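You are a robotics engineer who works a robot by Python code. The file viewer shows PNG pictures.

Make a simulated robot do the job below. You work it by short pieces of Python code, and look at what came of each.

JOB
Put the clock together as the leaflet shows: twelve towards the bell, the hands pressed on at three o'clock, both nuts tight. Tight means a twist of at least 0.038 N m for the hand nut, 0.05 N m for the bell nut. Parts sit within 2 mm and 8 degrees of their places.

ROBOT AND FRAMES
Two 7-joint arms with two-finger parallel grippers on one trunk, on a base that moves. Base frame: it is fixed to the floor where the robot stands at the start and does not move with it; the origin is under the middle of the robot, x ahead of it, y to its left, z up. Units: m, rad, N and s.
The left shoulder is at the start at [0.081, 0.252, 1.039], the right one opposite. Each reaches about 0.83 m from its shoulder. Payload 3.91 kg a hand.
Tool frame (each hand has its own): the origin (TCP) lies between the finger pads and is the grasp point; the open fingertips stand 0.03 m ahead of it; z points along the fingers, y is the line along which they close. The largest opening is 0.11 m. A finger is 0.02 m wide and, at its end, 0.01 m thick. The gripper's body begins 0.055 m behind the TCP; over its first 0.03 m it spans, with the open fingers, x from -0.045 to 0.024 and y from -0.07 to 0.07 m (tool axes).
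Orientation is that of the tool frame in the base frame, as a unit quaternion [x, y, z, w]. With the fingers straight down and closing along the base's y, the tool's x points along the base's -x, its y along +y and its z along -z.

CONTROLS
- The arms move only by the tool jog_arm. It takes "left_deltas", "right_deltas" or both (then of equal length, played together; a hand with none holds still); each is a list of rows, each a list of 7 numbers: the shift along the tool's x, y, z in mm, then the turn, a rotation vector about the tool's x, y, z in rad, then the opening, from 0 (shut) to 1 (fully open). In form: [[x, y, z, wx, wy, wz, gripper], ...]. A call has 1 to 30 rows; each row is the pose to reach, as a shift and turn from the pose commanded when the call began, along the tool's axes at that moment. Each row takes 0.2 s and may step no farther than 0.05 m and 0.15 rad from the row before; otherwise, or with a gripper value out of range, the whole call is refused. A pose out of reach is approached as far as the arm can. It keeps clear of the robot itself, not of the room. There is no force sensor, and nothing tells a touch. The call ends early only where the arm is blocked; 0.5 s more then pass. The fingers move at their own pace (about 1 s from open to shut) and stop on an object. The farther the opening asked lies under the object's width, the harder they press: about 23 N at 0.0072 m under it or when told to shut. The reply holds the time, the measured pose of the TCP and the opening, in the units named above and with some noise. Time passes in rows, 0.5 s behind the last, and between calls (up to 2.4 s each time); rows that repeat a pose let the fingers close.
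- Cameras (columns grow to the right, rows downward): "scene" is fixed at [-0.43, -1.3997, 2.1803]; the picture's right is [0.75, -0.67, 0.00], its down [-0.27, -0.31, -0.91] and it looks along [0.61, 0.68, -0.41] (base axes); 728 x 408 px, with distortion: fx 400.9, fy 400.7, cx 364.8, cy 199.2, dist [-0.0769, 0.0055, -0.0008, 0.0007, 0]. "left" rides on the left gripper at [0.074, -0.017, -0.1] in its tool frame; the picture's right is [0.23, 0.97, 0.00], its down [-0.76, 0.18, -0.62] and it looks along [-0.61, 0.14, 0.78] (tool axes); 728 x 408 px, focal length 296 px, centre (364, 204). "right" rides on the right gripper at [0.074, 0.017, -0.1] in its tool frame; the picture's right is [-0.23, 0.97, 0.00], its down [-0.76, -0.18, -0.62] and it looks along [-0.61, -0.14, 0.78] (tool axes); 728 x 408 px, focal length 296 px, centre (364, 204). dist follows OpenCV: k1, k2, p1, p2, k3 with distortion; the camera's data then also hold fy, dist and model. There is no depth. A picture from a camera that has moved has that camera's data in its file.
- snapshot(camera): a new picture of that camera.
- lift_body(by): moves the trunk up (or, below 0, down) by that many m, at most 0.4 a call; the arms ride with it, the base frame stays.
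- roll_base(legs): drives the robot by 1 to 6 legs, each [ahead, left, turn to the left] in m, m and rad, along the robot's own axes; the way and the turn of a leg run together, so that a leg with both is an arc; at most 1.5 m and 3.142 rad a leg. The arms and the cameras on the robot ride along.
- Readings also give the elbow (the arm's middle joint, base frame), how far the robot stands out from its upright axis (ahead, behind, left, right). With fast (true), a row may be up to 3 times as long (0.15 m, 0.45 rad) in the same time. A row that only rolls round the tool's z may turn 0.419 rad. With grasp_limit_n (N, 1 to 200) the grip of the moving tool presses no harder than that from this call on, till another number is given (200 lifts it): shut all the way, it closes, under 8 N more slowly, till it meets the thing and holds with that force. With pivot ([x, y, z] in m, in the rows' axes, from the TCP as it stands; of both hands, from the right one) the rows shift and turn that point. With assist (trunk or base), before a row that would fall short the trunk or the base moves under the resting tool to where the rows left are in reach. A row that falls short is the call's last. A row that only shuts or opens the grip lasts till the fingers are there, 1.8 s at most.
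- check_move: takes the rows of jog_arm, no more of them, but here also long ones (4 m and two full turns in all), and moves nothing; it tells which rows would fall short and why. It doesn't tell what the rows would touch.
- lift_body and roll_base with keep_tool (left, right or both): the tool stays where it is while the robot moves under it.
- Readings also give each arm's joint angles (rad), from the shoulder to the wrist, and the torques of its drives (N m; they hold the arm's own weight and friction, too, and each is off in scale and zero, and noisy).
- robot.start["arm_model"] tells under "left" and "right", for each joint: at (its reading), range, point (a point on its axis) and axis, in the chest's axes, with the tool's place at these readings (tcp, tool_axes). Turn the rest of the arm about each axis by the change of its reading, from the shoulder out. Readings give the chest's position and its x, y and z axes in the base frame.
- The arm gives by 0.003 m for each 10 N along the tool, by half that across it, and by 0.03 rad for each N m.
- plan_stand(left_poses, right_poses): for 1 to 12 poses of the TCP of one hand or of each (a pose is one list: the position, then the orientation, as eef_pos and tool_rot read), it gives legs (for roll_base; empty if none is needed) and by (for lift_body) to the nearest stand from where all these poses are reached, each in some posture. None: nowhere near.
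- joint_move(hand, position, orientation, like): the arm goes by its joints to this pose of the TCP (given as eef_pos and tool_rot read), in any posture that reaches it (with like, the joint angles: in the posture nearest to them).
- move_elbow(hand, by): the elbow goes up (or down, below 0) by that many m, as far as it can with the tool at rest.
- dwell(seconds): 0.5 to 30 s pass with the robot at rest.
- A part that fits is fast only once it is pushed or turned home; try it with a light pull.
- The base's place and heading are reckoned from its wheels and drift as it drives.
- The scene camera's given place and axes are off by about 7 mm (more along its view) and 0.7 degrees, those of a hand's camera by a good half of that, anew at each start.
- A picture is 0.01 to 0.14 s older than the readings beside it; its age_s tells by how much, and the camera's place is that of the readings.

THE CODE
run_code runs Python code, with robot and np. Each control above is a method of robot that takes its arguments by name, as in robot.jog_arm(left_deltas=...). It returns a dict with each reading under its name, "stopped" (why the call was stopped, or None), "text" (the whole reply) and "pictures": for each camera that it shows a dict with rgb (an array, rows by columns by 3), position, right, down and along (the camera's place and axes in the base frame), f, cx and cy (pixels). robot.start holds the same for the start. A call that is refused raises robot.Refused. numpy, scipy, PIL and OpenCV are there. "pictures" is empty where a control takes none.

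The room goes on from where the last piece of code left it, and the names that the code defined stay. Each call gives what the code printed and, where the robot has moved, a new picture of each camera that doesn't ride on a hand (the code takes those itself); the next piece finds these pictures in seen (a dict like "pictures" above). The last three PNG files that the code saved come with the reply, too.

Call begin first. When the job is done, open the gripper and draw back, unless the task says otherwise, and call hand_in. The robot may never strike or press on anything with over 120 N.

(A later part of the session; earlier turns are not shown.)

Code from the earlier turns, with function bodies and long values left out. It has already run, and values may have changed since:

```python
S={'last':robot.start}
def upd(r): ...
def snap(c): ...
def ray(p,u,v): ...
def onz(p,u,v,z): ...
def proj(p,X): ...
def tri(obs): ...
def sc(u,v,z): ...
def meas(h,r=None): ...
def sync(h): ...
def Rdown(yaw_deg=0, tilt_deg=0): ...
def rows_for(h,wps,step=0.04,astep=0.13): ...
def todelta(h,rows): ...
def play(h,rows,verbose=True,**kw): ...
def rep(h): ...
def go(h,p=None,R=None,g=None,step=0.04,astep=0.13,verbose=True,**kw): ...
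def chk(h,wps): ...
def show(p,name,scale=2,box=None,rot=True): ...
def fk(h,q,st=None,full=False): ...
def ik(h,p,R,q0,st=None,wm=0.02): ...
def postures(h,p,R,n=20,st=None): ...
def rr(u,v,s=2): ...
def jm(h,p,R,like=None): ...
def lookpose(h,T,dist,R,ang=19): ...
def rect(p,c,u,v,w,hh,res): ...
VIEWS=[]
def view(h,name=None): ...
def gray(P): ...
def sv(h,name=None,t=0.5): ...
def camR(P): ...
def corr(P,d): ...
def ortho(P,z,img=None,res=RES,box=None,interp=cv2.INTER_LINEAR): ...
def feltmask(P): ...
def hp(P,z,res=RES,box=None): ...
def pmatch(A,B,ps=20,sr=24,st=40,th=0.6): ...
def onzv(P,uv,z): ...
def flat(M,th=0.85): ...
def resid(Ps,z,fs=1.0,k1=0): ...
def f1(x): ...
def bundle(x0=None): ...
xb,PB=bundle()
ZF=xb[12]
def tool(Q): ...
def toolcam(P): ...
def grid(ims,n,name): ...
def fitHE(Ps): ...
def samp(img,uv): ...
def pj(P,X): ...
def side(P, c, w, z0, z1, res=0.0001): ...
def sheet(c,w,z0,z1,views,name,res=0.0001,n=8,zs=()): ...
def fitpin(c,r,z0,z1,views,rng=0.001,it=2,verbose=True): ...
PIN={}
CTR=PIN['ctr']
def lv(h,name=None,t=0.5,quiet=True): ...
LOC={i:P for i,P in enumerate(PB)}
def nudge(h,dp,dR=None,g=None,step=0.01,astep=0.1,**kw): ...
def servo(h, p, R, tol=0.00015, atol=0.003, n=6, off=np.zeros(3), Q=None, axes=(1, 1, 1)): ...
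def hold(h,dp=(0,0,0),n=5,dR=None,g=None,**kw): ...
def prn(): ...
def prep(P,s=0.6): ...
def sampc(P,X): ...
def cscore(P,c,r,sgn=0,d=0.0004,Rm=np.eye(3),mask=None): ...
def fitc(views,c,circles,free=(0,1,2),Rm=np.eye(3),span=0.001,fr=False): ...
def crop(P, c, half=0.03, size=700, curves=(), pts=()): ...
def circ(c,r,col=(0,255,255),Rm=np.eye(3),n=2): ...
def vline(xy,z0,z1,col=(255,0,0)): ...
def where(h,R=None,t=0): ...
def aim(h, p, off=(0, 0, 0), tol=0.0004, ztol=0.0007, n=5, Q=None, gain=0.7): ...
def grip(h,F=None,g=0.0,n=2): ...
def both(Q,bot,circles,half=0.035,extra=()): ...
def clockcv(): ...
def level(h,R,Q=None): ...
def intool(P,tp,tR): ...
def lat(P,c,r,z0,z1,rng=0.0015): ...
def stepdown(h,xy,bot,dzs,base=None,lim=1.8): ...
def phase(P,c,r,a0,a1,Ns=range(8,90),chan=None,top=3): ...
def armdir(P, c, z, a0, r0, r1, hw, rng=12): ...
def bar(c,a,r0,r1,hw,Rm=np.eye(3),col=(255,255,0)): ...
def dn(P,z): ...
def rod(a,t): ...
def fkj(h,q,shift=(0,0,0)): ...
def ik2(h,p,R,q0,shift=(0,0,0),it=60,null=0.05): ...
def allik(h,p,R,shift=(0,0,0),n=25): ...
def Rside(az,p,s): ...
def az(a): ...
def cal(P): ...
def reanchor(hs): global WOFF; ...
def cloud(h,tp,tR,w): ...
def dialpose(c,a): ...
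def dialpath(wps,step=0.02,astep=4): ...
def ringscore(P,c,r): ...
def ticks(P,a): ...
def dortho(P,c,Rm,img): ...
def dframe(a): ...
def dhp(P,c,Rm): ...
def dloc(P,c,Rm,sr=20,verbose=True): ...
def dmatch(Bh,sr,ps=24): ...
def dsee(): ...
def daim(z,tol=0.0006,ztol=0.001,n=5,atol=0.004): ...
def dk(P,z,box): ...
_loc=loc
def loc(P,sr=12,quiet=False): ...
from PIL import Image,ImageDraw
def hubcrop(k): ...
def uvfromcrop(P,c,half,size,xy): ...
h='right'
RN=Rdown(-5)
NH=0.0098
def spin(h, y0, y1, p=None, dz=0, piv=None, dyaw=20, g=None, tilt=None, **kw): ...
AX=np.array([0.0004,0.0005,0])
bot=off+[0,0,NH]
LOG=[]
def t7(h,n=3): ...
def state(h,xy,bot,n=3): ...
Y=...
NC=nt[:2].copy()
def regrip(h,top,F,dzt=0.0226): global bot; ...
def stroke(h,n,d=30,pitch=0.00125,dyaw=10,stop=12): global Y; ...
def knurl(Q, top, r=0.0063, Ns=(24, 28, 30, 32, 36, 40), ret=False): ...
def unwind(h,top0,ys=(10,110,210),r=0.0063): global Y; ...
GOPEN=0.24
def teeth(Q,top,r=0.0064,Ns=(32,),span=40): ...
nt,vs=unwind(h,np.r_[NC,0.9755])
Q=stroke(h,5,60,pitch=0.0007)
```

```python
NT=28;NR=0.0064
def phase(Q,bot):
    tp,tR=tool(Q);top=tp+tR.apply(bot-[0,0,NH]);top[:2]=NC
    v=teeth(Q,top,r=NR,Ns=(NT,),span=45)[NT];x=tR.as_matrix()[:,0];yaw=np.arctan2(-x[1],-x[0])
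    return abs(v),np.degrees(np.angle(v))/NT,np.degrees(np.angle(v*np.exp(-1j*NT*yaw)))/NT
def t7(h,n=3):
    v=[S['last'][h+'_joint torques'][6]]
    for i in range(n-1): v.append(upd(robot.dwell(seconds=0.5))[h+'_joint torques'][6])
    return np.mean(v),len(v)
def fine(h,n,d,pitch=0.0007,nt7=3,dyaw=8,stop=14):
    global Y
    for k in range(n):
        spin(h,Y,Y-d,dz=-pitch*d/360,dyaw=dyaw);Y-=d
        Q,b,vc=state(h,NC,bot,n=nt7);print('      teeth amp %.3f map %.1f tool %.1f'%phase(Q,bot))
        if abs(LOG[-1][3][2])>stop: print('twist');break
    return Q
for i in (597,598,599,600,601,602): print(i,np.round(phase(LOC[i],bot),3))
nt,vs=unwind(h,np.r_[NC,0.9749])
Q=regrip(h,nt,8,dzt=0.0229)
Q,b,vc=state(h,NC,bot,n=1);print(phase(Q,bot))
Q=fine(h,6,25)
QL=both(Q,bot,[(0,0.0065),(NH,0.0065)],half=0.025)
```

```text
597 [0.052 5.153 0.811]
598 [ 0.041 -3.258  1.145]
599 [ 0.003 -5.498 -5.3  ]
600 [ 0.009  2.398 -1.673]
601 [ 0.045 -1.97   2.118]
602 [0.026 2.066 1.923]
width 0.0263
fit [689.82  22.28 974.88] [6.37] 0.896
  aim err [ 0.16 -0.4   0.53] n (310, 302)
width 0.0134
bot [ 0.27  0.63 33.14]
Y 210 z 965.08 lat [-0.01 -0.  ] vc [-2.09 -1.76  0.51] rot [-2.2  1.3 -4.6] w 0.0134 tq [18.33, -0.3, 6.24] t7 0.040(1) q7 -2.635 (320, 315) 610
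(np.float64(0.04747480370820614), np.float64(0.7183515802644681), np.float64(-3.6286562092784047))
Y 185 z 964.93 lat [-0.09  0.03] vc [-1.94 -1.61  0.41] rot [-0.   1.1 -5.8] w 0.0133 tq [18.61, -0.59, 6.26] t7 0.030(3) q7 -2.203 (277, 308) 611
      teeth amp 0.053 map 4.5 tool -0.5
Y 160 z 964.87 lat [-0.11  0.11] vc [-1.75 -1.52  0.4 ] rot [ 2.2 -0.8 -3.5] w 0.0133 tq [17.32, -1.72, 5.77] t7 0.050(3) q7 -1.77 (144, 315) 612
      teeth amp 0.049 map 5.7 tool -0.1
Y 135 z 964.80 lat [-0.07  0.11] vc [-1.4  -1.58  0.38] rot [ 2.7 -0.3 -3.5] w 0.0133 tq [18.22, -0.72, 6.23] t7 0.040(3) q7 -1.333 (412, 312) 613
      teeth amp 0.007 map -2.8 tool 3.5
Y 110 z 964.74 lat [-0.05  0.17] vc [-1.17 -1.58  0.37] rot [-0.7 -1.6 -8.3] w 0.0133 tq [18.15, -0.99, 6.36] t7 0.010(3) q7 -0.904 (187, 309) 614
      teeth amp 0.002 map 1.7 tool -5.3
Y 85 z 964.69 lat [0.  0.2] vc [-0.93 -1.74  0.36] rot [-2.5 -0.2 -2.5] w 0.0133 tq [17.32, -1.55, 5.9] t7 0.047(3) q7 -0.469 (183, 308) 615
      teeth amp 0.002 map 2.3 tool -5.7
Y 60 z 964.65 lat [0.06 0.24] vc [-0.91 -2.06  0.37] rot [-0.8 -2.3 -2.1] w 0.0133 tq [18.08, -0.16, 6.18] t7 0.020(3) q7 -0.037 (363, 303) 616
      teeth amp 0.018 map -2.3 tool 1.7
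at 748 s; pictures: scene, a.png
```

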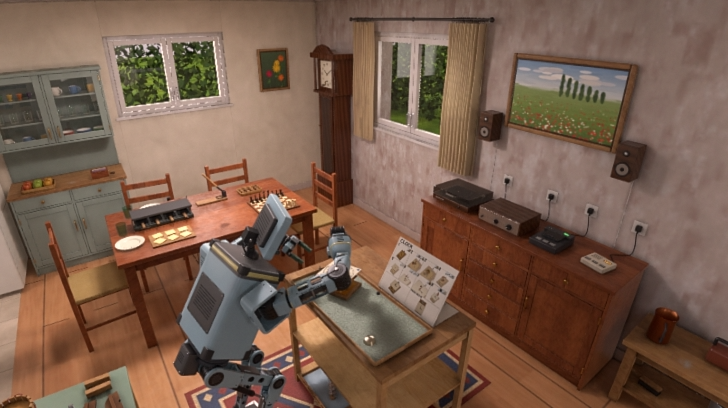

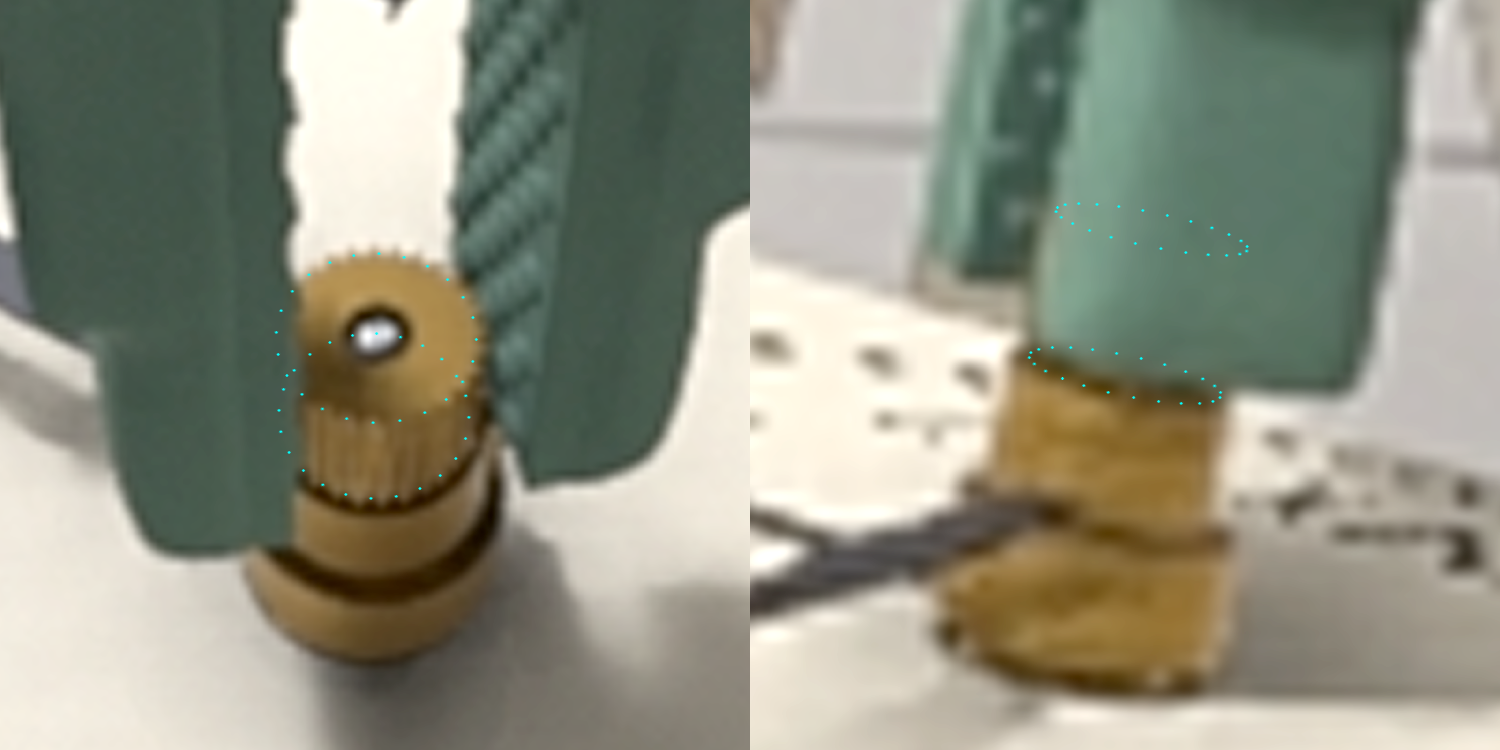

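```python
Q=fine(h,6,25)
QL=both(Q,bot,[(0,0.0065),(NH,0.0065)],half=0.025)
```

```text
Y 35 z 964.58 lat [0.13 0.24] vc [-0.95 -2.34  0.35] rot [-0.6 -2.5 -6.8] w 0.0133 tq [18.03, -0.54, 6.24] t7 0.030(3) q7 0.401 (102, 314) 618
      teeth amp 0.013 map -5.0 tool -1.4
Y 10 z 964.51 lat [0.18 0.2 ] vc [-1.09 -2.5   0.33] rot [-3.2 -2.4 -2.7] w 0.0133 tq [18.23, -1.62, 6.46] t7 0.033(3) q7 0.826 (198, 300) 619
      teeth amp 0.047 map -0.0 tool 2.7
Y -15 z 964.49 lat [0.22 0.11] vc [-1.29 -2.75  0.35] rot [-1.7 -1.1 -2.2] w 0.0133 tq [17.91, -0.48, 6.09] t7 0.023(3) q7 1.25 (374, 293) 620
      teeth amp 0.050 map 1.0 tool 2.9
Y -40 z 964.46 lat [ 0.48 -0.11] vc [-1.3  -2.92  0.37] rot [-2.3 -0.3  0.5] w 0.0131 tq [18.11, -1.64, 6.66] t7 0.073(3) q7 1.682 (332, 280) 621
      teeth amp 0.036 map -4.1 tool -3.0
Y -65 z 964.66 lat [0.15 0.07] vc [-1.91 -2.68  0.62] rot [-0.3 -1.  -1.4] w 0.0136 tq [19.03, -0.08, 6.82] t7 0.027(3) q7 2.108 (118, 279) 622
      teeth amp 0.017 map -5.3 tool -4.9
Y -90 z 964.72 lat [0.1  0.33] vc [-2.2  -2.19  0.73] rot [ 0.5 -2.9 -2.4] w 0.0131 tq [17.74, -0.41, 5.9] t7 0.050(3) q7 2.534 (230, 290) 623
      teeth amp 0.025 map -5.3 tool -5.5
at 761 s; pictures: scene, a.png
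```

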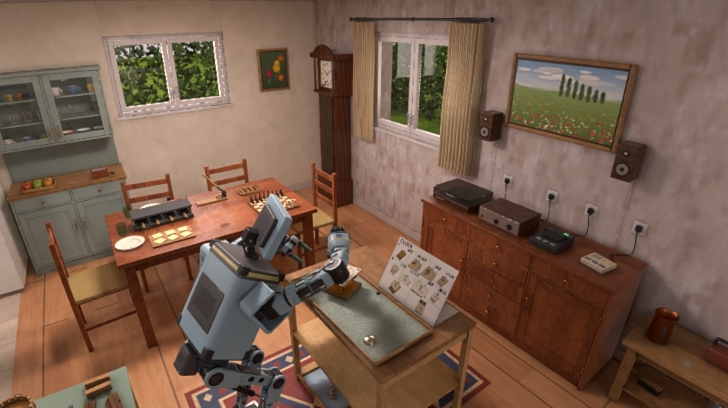

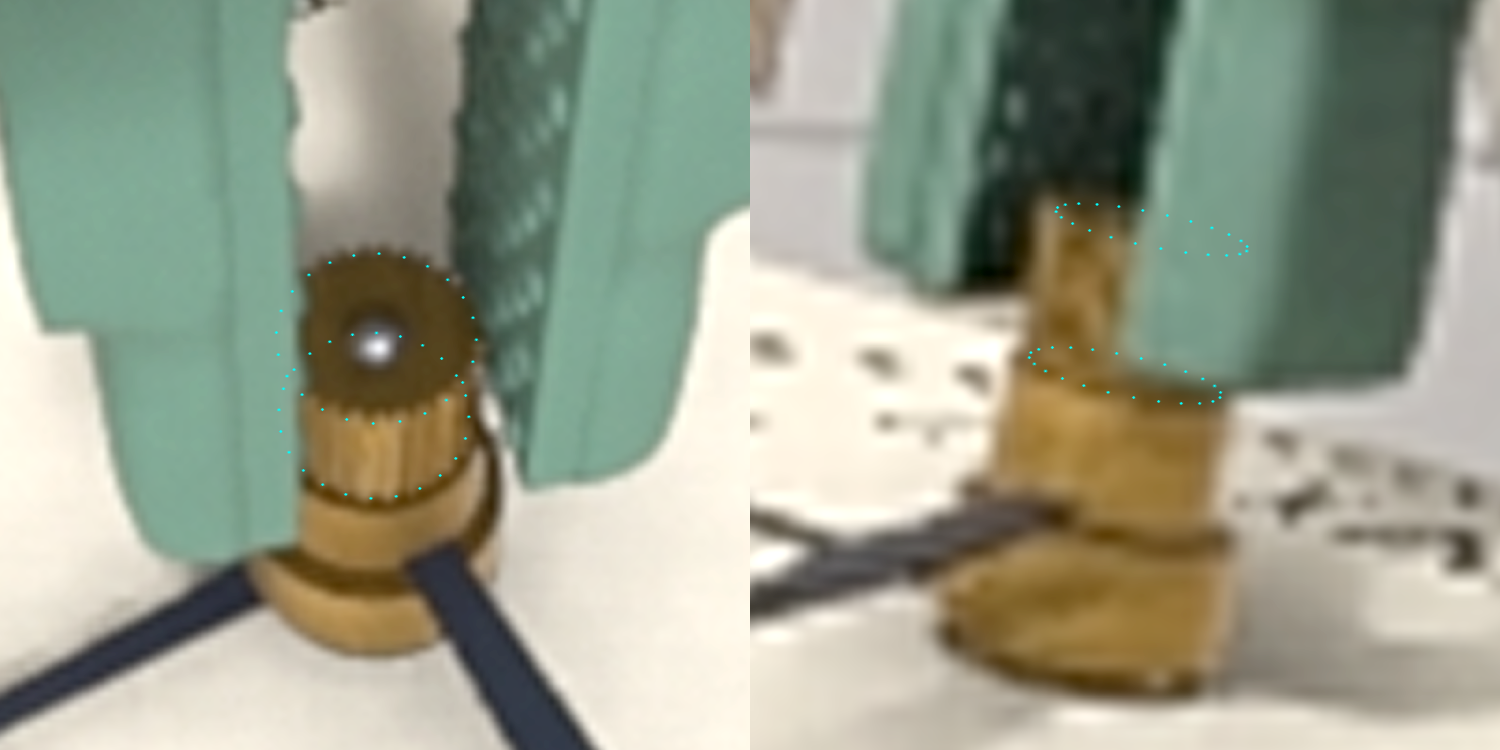

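```python
z0=None
for k in range(10):
    hold(h,[0,0,-0.0007],n=2);Q,b,vc=state(h,NC,bot,n=1)
    if z0 is None: z0=b[2]
    if z0-b[2]>0.0009 or vc[2]>6: break
hold(h,n=3);Q,b,vc=state(h,NC,bot,n=1)
hold(h,[0,0,(vc[2]-0.2)/1000],n=3);Q,b,vc=state(h,NC,bot,n=1)
```

```text
Y -90 z 964.71 lat [0.11 0.32] vc [-2.14 -2.15  1.42] rot [-1.1 -1.5 -2.7] w 0.0131 tq [16.64, -1.14, 5.31] t7 0.030(1) q7 2.536 (236, 288) 625
Y -90 z 964.70 lat [0.11 0.33] vc [-2.16 -2.14  2.11] rot [-1.5 -2.2 -2.7] w 0.0131 tq [15.74, -1.08, 4.82] t7 0.030(1) q7 2.536 (237, 290) 626
Y -90 z 964.70 lat [0.11 0.33] vc [-2.16 -2.13  2.81] rot [-1.6 -2.1 -2.7] w 0.0131 tq [15.83, -1.05, 4.69] t7 0.040(1) q7 2.536 (237, 290) 627
Y -90 z 964.11 lat [0.12 0.37] vc [-2.17 -2.09  2.93] rot [-1.5 -2.5 -2.7] w 0.0131 tq [15.26, -0.84, 4.55] t7 0.050(1) q7 2.536 (225, 290) 628
Y -90 z 963.63 lat [0.11 0.42] vc [-2.17 -2.04  3.14] rot [-1.5 -2.7 -2.8] w 0.0132 tq [15.11, -0.77, 4.54] t7 0.060(1) q7 2.536 (221, 288) 629
Y -90 z 963.51 lat [0.12 0.43] vc [-2.17 -2.03  3.02] rot [-1.4 -2.6 -2.8] w 0.0131 tq [15.26, -0.92, 4.66] t7 0.040(1) q7 2.538 (217, 290) 630
Y -90 z 963.52 lat [0.09 0.42] vc [-2.19 -2.07  0.21] rot [-0.3 -2.4 -2.4] w 0.0131 tq [17.21, 0.24, 5.65] t7 0.040(1) q7 2.538 (214, 288) 631
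at 765 s; pictures: scene
```

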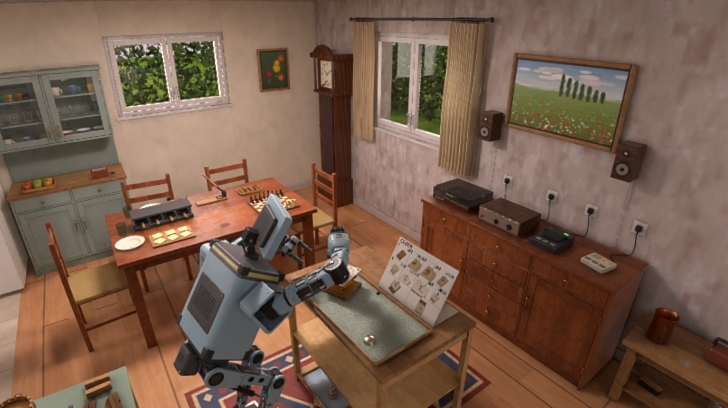

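```python
nt,vs=unwind(h,np.r_[NC,0.9744],ys=(-20,0,110,190,210))
for P in vs:
    v=teeth(P,nt,Ns=(28,),span=55)[28];print('amp %.3f phase %.1f'%(abs(v),np.degrees(np.angle(v))/28))
Q=regrip(h,nt,11,dzt=0.0226)
Q,b,vc=state(h,NC,bot,n=4);print(phase(Q,bot))
Q=fine(h,10,5,pitch=0,nt7=4)
QL=both(Q,bot,[(0,0.0065),(NH,0.0065)],half=0.025)
```

```text
width 0.0262
fit [689.83  22.32 974.46] [6.3] 0.942
amp 0.032 phase -5.1
amp 0.039 phase -5.6
amp 0.035 phase -5.6
amp 0.004 phase 0.1
amp 0.037 phase -6.2
amp 0.044 phase -5.9
  aim err [0.09 0.3  0.75] n (311, 305)
  aim err [-0.    0.23  0.05] n (312, 304)
width 0.0133
bot [ 0.48  0.58 32.55]
Y 210 z 964.66 lat [0.   0.05] vc [-2.3  -2.09  0.3 ] rot [-0.6  0.9 -0.1] w 0.0133 tq [18.26, -0.3, 6.21] t7 0.045(4) q7 -2.637 (311, 313) 641
(np.float64(0.04533775554821558), np.float64(-6.129893762391318), np.float64(2.1200788379074633))
Y 205 z 964.65 lat [0.02 0.08] vc [-2.26 -2.02  0.3 ] rot [-0.1  0.6  2.2] w 0.0133 tq [18.43, -0.67, 6.21] t7 0.080(4) q7 -2.55 (323, 308) 642
      teeth amp 0.048 map 3.4 tool 3.6
Y 200 z 964.80 lat [0.11 0.12] vc [-2.19 -1.94  0.45] rot [ 0.7 -0.7 -1.2] w 0.0134 tq [17.96, -0.71, 6.06] t7 0.040(4) q7 -2.466 (322, 302) 643
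      teeth amp 0.045 map 3.3 tool -4.1
Y 195 z 964.78 lat [0.15 0.11] vc [-2.09 -1.87  0.42] rot [-0.1 -0.  -3. ] w 0.0133 tq [18.33, -0.62, 6.29] t7 0.053(4) q7 -2.377 (302, 310) 644
      teeth amp 0.045 map 3.2 tool 0.9
Y 190 z 964.77 lat [0.14 0.11] vc [-2.06 -1.84  0.41] rot [ 0.2 -0.2 -4. ] w 0.0133 tq [18.41, -0.7, 6.17] t7 0.055(4) q7 -2.288 (291, 310) 645
      teeth amp 0.043 map 3.1 tool 5.9
Y 185 z 964.75 lat [0.16 0.1 ] vc [-2.01 -1.81  0.4 ] rot [ 0.6 -0.3 -3.5] w 0.0132 tq [18.27, -0.65, 6.24] t7 0.067(4) q7 -2.199 (278, 310) 646
      teeth amp 0.046 map 3.1 tool -2.0
Y 180 z 964.75 lat [-0.27  0.07] vc [-2.42 -1.76  0.39] rot [-0.4 -1.4  2. ] w 0.0128 tq [18.19, -0.58, 6.22] t7 0.073(4) q7 -2.115 (246, 303) 647
      teeth amp 0.041 map 2.8 tool 2.4
Y 175 z 964.70 lat [-0.31  0.1 ] vc [-2.41 -1.7   0.35] rot [-0.3 -1.4 -1.1] w 0.0128 tq [18.26, -0.27, 6.28] t7 0.062(4) q7 -2.032 (212, 304) 648
      teeth amp 0.045 map 3.3 tool -4.9
Y 170 z 964.71 lat [-0.33  0.13] vc [-2.4  -1.64  0.35] rot [-0.  -2.1 -1.1] w 0.0129 tq [18.26, -0.57, 6.19] t7 0.065(4) q7 -1.943 (184, 310) 649
      teeth amp 0.048 map 2.9 tool -0.2
Y 165 z 964.70 lat [0.18 0.09] vc [-1.77 -1.59  0.35] rot [-1.7 -0.4 -0.5] w 0.0135 tq [18.4, -1.59, 6.57] t7 0.092(4) q7 -1.857 (164, 313) 650
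      teeth amp 0.048 map 2.7 tool 4.5
Y 160 z 964.70 lat [0.1  0.03] vc [-1.82 -1.57  0.34] rot [-3.5 -1.3 -2.7] w 0.0131 tq [18.27, -0.44, 6.23] t7 0.095(4) q7 -1.77 (145, 316) 651
      teeth amp 0.040 map 1.3 tool -4.5
at 796 s; pictures: scene, a.png
```

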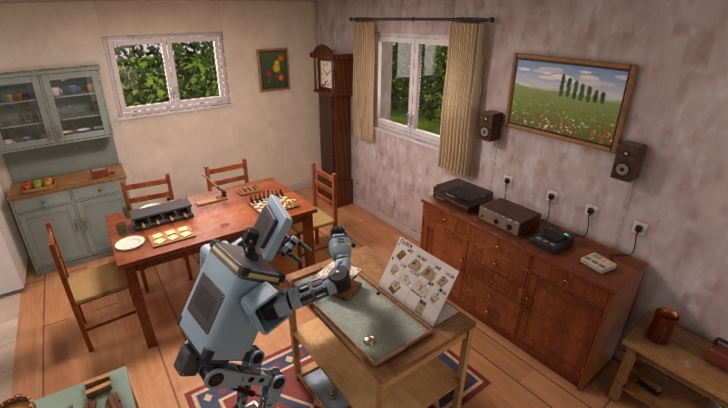

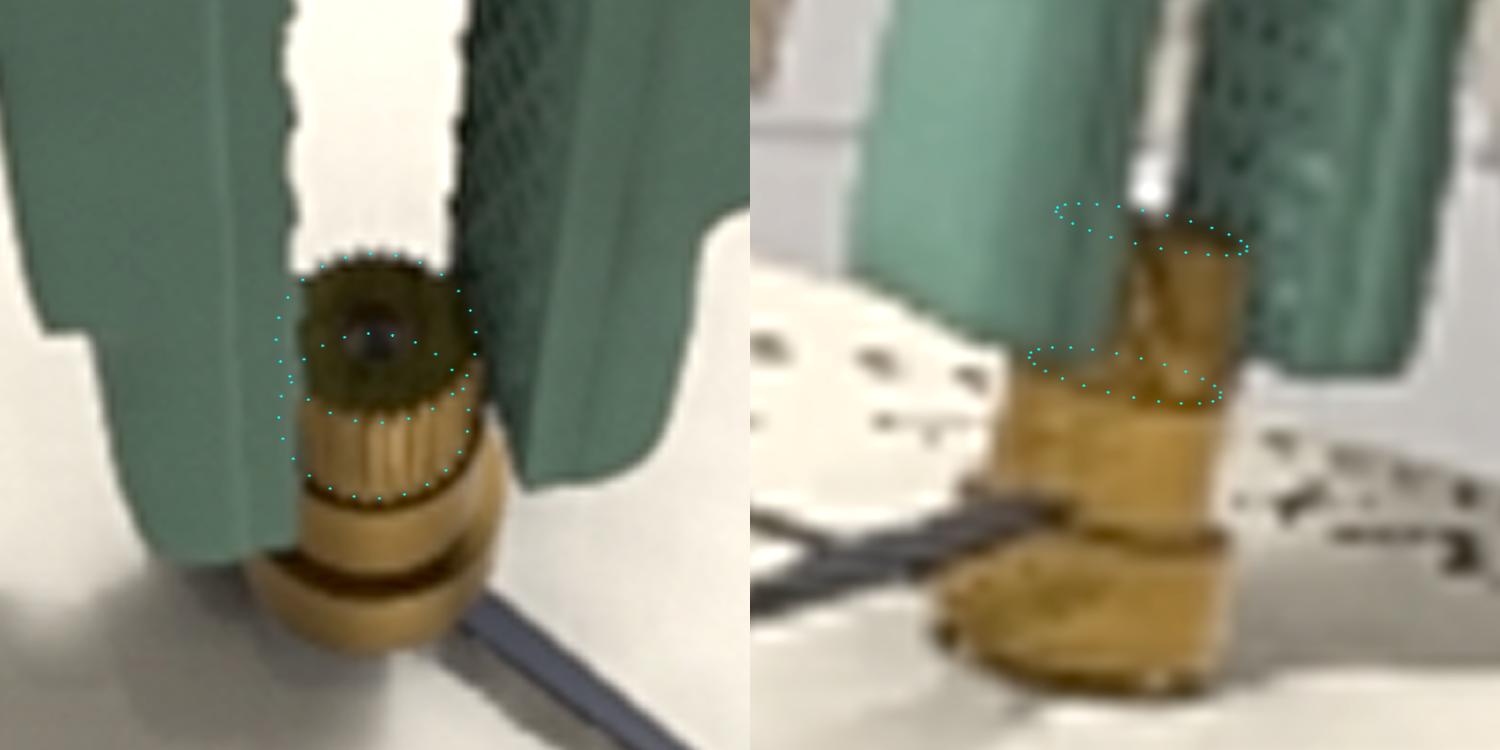

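```python
grip(h,g=0.24,n=3);spin(h,Y,205,dyaw=20);Y=205
Q=regrip(h,nt,14,dzt=0.0226)
Q,b,vc=state(h,NC,bot,n=4);print(phase(Q,bot))
Q=fine(h,7,4,pitch=0,nt7=5)
QL=both(Q,bot,[(0,0.0065),(NH,0.0065)],half=0.025)
```

```text
width 0.0264
  aim err [ 0.13 -0.01  0.34] n (319, 297)
width 0.0131
bot [ 0.42  0.58 32.55]
Y 205 z 964.66 lat [-0.01  0.09] vc [-2.2  -2.09  0.3 ] rot [3.1 1.7 0.1] w 0.0131 tq [18.4, -0.71, 6.24] t7 0.062(4) q7 -2.555 (324, 306) 655
(np.float64(0.04056009358634565), np.float64(0.8795570115082044), np.float64(1.259473643553979))
Y 201 z 964.65 lat [-0.01  0.09] vc [-2.19 -2.04  0.29] rot [2.9 1.2 1.6] w 0.0131 tq [18.32, -0.57, 6.16] t7 0.080(5) q7 -2.485 (323, 304) 656
      teeth amp 0.040 map -3.1 tool 1.2
Y 197 z 964.65 lat [0.03 0.1 ] vc [-2.16 -2.02  0.29] rot [3.8 0.5 3. ] w 0.0131 tq [18.27, -0.66, 6.2] t7 0.094(5) q7 -2.417 (306, 304) 657
      teeth amp 0.043 map -3.7 tool 4.5
Y 193 z 964.64 lat [0.05 0.11] vc [-2.12 -1.97  0.29] rot [ 3.6 -0.2 -2.8] w 0.0131 tq [18.36, -0.37, 6.26] t7 0.106(5) q7 -2.34 (293, 310) 658
      teeth amp 0.042 map -3.3 tool -3.7
Y 189 z 964.63 lat [0.06 0.1 ] vc [-2.1  -1.93  0.28] rot [ 3.4 -0.6  3. ] w 0.0132 tq [18.32, -0.46, 6.26] t7 0.076(5) q7 -2.274 (292, 312) 659
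      teeth amp 0.043 map -3.7 tool -0.3
Y 185 z 964.63 lat [-0.21  0.07] vc [-2.37 -1.88  0.28] rot [ 2.1 -1.8 -6. ] w 0.0132 tq [18.01, -1.78, 6.38] t7 0.036(5) q7 -2.201 (274, 311) 660
      teeth amp 0.046 map -3.5 tool 4.4
Y 181 z 964.62 lat [-0.45  0.04] vc [-2.6  -1.81  0.26] rot [-0.1 -2.8  1. ] w 0.0132 tq [18.04, -1.7, 6.48] t7 0.070(5) q7 -2.133 (251, 305) 661
      teeth amp 0.046 map -3.2 tool -4.6
Y 177 z 964.60 lat [-0.01  0.11] vc [-2.07 -1.63  0.24] rot [-2.3 -1.3 -5.4] w 0.0131 tq [18.19, -1.75, 6.55] t7 0.068(5) q7 -2.061 (225, 304) 662
      teeth amp 0.043 map -3.6 tool -0.6
at 819 s; pictures: scene, a.png
```

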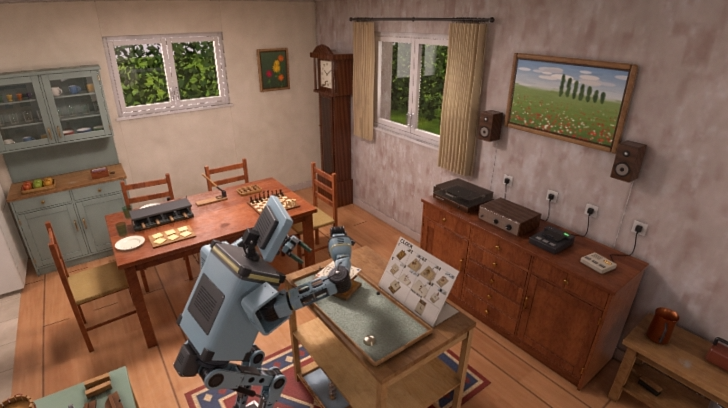

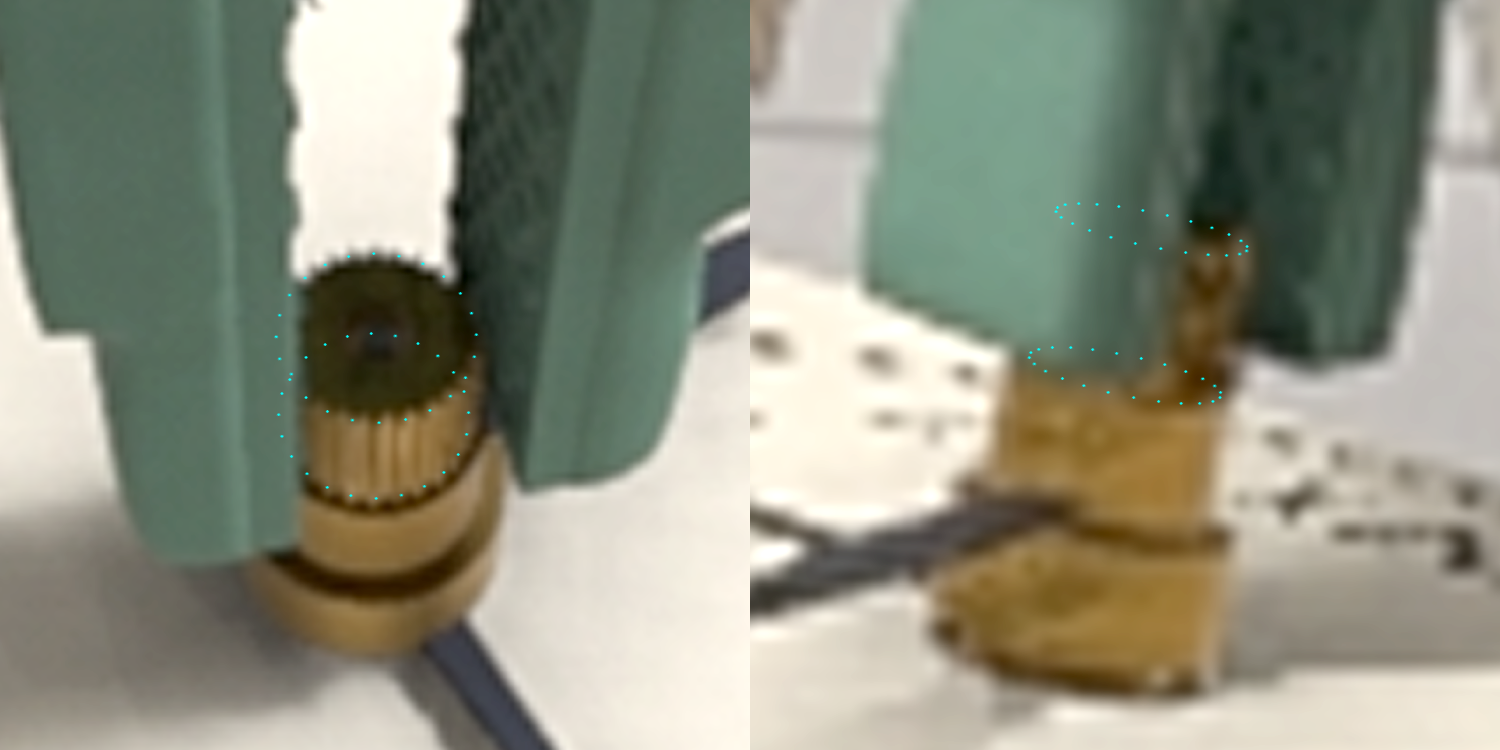

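```python
grip(h,g=0.26,n=3);Q=lv(h,t=0);v=teeth(Q,nt,Ns=(28,),span=55)[28];print('amp %.3f phase %.1f'%(abs(v),np.degrees(np.angle(v))/28))
nudge(h,[0,0,0.02],step=0.005);nudge(h,[0,0,0.035],step=0.015)
spin(h,Y,108);Y=108
Q=lv(h)
print('min',armdir(Q,CTR,0.9566,106.5,0.012,0.04,0.0019),'hour',armdir(Q,CTR,0.948,16.5,0.012,0.026,0.0015))
Qf=_loc(VIEWS[Q['id']],12,True);print('dial-vs-felt loc',np.round((Q['position']-Qf['position'])*1000,2))
A1=crop(Q,np.r_[CTR,0.955],0.09,600,[])
spin(h,Y,0);Y=0
BL=np.array([0.5325,-0.3875,0.87])
print(chk(h,[((0.60,-0.2,1.05),Rdown(0)),((0.53,-0.385,1.0),Rdown(0)),((0.5325,-0.3875,0.88),Rdown(0))]))
ims=[A1]+[crop(PB[i],BL,0.05,600,[circ(BL*[1,1,0]+[0,0,ZF],0.03),circ(BL,0.002,n=3)]) for i in (0,1,2)]
grid(ims,2,'a')
```

```text
width 0.0293
amp 0.041 phase -3.0
min 104.89999999999942 hour 15.099999999999964
dial-vs-felt loc [-0.21 -1.32 -0.41]
right hand would fall short: row 2 (row 2: joint 1, 6 at its end (1 is at the shoulder); short by 0.031 m and 0.0 rad; another posture of the arm reaches the last pose; with assist the robot looks for a place from which the rows are in reach)
at 826 s; pictures: scene, a.png
```

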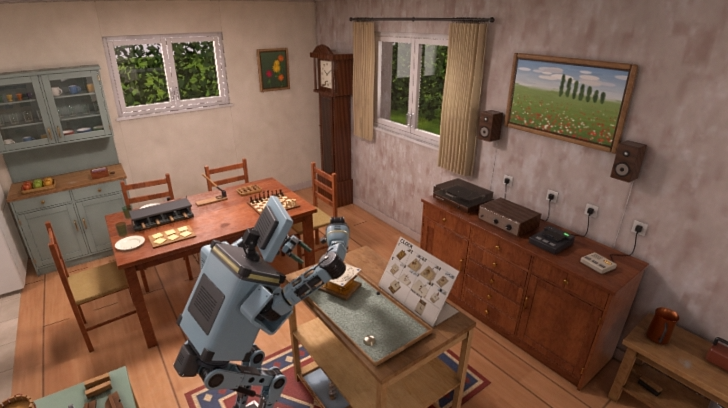

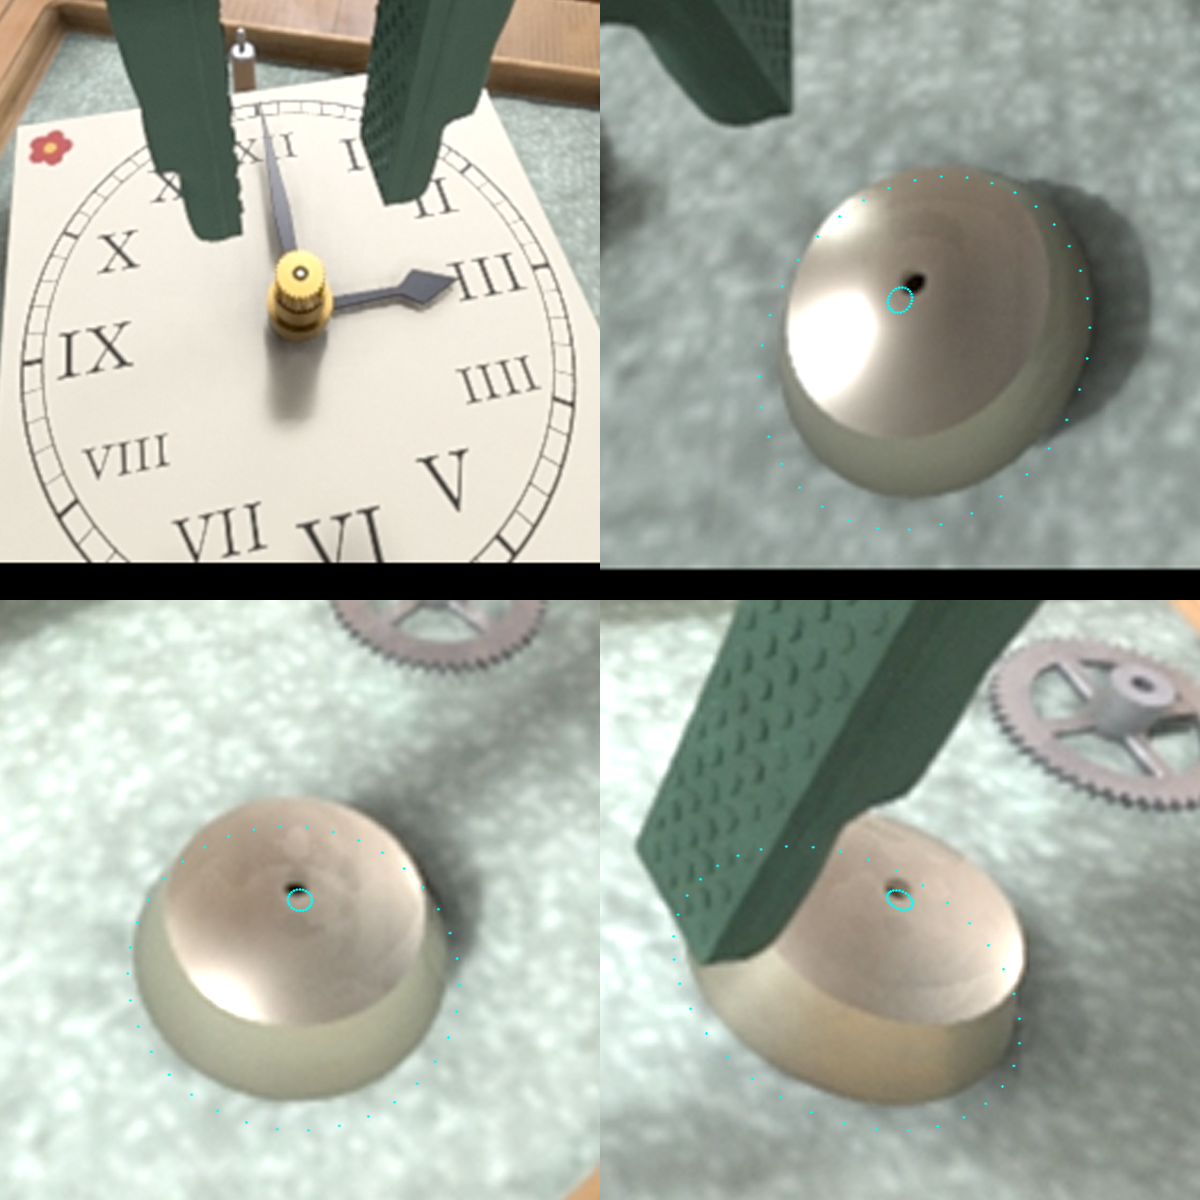

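```python
V=[PB[0],PB[1],PB[2]]
us=[uvfromcrop(PB[0],BL,0.05,600,(913-600,283)),uvfromcrop(PB[1],BL,0.05,600,(295,889-600)),uvfromcrop(PB[2],BL,0.05,600,(896-600,887-600))]
X,e=tri([(P,*u) for P,u in zip(V,us)]);print(X,e)
b0=fitc(V[:2],[X[0],X[1],ZF],[(0,0.028,0)],free=(0,1),fr=True)
b1=fitc(V,[X[0],X[1],0.864],[(0,0.022,0)],fr=True,span=0.002)
sheet(np.array([X[0],X[1]]),0.036,0.84,0.88,V+[LOC[k] for k in list(LOC)[-12:] if LOC[k]['h']=='left'][:1],'a',res=0.00012,n=2)
print(robot.plan_stand(right_poses=[[0.533,-0.388,0.878,*Rdown(0).as_quat()],[0.533,-0.388,0.96,*Rdown(0).as_quat()],[0.654,0.144,0.94,*Rdown(106).as_quat()],[0.654,0.144,1.03,*Rdown(106).as_quat()],[0.809,-0.164,0.878,*Rdown(-5).as_quat()]]))
```

```text
[ 0.5353 -0.3894  0.8684] [0.0002 0.0004 0.0005]
fit [ 535.54 -389.57  845.9 ] [28.83] 0.463
fit [ 535.13 -389.62  862.63] [22.52] 0.478
{'stopped': None, 'text': 'legs: [[0.075, 0.0, 0.0]]\nby: 0.0', 'legs': [[0.075, 0.0, 0.0]], 'by': 0.0, 'pictures': {}}
at 826 s; pictures: scene, a.png
```

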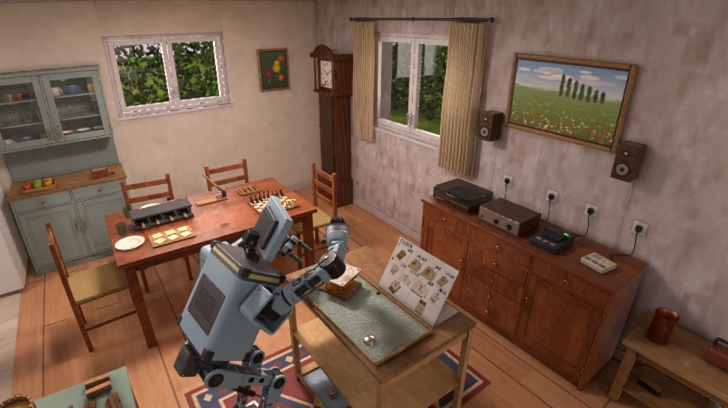

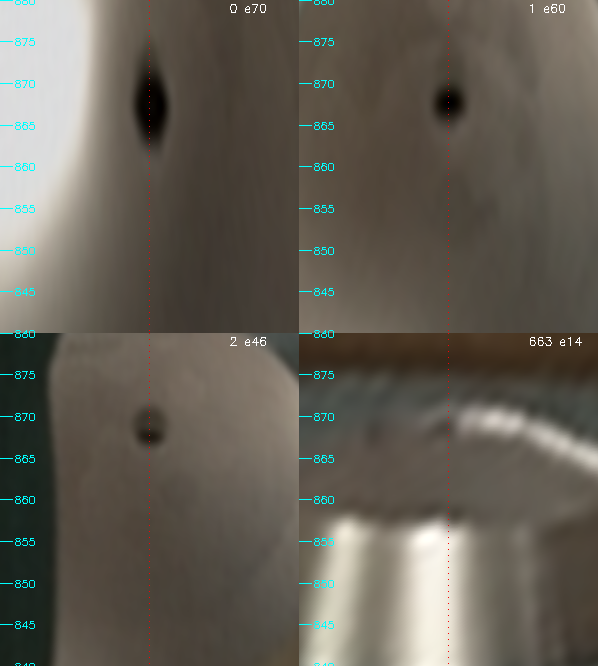

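```python
print(chk('left',[((0.555,0.27,1.02),Rdown(-55,55)),((0.555,0.30,0.965),Rdown(-56,58))]))
go('left',[0.555,0.27,1.02],Rdown(-55,55));go('left',[0.555,0.30,0.965],Rdown(-56,58))
BP=np.array(PIN['bell'][:2],float)
spin(h,Y,-73.5);Y=-73.5
go(h,[BP[0],BP[1],1.04],Rdown(Y),g=0.65);go(h,[BP[0],BP[1],0.995],Rdown(Y),step=0.02)
Pa=lv(h);spin(h,Y,16.5);Pb=lv(h);spin(h,16.5,106.5);Y=106.5;Pc=lv(h);QL=lv('left',t=0)
for P in (Pa,Pb,Pc,QL): print(P['ok'],P.get('n'))
cv=[circ(np.r_[BP,0.930],0.005,n=2),circ(np.r_[BP,0.930],0.002,n=3),circ(np.r_[BP,0.9445],0.0003,n=6),circ(np.r_[BP,0.941],0.002,n=3)]
grid([crop(P,np.r_[BP,0.935],0.018,500,cv) for P in (Pa,Pb,Pc,QL)]+[crop(P,np.r_[BP,0.92],0.07,500,[circ(np.r_[BP,0.910],0.029),circ(np.r_[BP,0.927],0.0225)]) for P in (Pa,QL)],3,'a')
for w in ([((0.60,-0.2,1.04),Rdown(0)),((0.55,-0.33,0.95),Rdown(0)),((0.535,-0.39,0.93),Rdown(0)),((0.535,-0.39,0.878),Rdown(0))],[((0.70,-0.15,1.04),Rdown(-5)),((0.80,-0.164,0.96),Rdown(-5)),((0.809,-0.164,0.878),Rdown(-5))]): print(chk(h,w))
```

```text
every row is in reach
left pos [0.5559 0.2708 1.0197] err mm [ 0.9  0.8 -0.3] rot err [-0.0008 -0.0032 -0.0005] w 0.11 q [1.894, 0.881, -0.836, 2.447, -1.785, 1.215, -2.574]
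left pos [0.5573 0.2971 0.9677] err mm [ 2.3 -2.9  2.7] rot err [-0.0009 -0.0047 -0.0002] w 0.11 q [1.653, 1.068, -0.822, 2.51, -1.869, 0.986, -2.719]
right pos [0.6524 0.1466 1.0407] err mm [-1.4794  2.4572  0.7   ] rot err [0.     0.     0.0002] w 0.0712 q [2.728, 0.218, -1.759, 1.388, 2.117, -1.621, 2.426]
right pos [0.654  0.1449 0.9949] err mm [ 0.1206  0.7572 -0.1   ] rot err [-0.0004  0.0028  0.0014] w 0.0712 q [2.665, 0.243, -1.784, 1.47, 2.058, -1.545, 2.463]
True 122
True 434
True (241, 87)
True 596
every row is in reach
every row is in reach
at 836 s; pictures: scene, a.png
```

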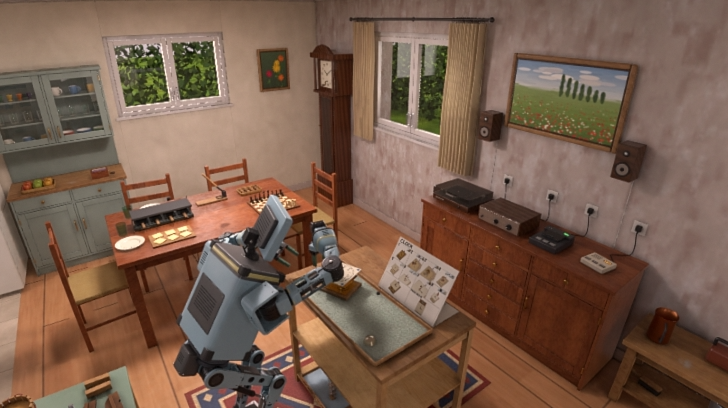

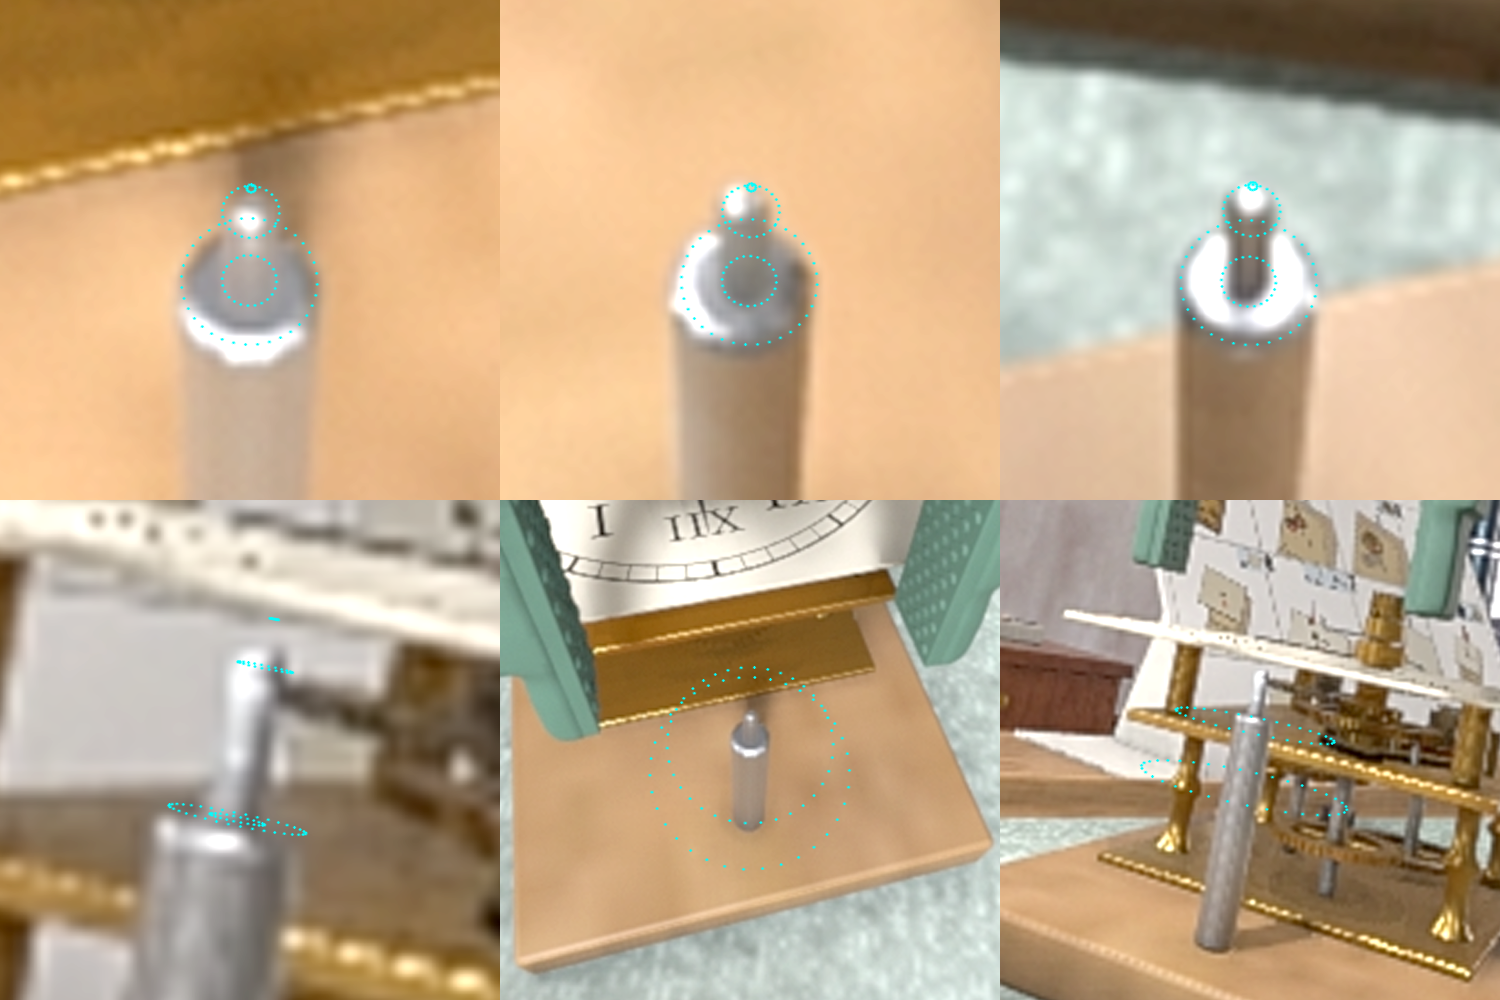

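```python
BP2=fitpin(BP,0.005,0.905,0.922,[Pa,Pb,Pc]);print(BP)
fitpin(BP,0.005,0.905,0.922,[Pa,Pb,Pc,QL])
BP=BP2
go(h,[BP[0],BP[1],1.05],step=0.03);spin(h,Y,-5);Y=-5
go(h,[0.60,-0.2,1.04],RN);go(h,[0.55,-0.33,0.95],RN,g=0.75);go(h,[0.535,-0.39,0.93],RN)
Q1=where(h,t=0.5)
BT=np.array([0.5353,-0.3895,0.8686])
bellcv=lambda T:[circ(T,0.002,n=3),circ(T-[0,0,0.006],0.0225),circ(T-[0,0,0.0227],0.0288)]
Image.fromarray(crop(Q1,BT,0.055,900,bellcv(BT))).save('a.png');show(Q1,'b')
```

```text
[0.6538 0.1445] [ 0. -0.  0.]
[0.6539 0.1441]
[0.6538 0.1445] [ 0.02 -0.01  0.03  0.68]
right pos [0.651  0.1444 1.0518] err mm [-2.8108 -0.0904  1.8   ] rot err [ 0.0012  0.0016 -0.0014] w 0.0712 q [2.519, 0.223, -1.421, 1.372, 1.876, -1.852, -0.628]
right pos [ 0.5986 -0.199   1.0425] err mm [-1.4  1.   2.5] rot err [-0.002   0.0001  0.0032] w 0.0712 q [2.723, 1.126, -1.653, 1.791, 1.906, -1.925, 0.81]
right pos [ 0.5493 -0.3304  0.9514] err mm [-0.7 -0.4  1.4] rot err [-0.     -0.      0.0032] w 0.0822 q [2.585, 1.515, -1.663, 1.868, 1.691, -1.874, 0.464]
right pos [ 0.5351 -0.3916  0.9324] err mm [ 0.1 -1.6  2.4] rot err [-0.     -0.      0.0032] w 0.0822 q [2.536, 1.602, -1.648, 1.761, 1.616, -1.859, 0.262]
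  tcp [ 533.56 -392.68  931.89] vis-cmd [-1.44 -2.68  1.89] rot [-2.   1.7 -1.4] n 263 w 0.0822
at 844 s; pictures: scene, a.png, b.png
```

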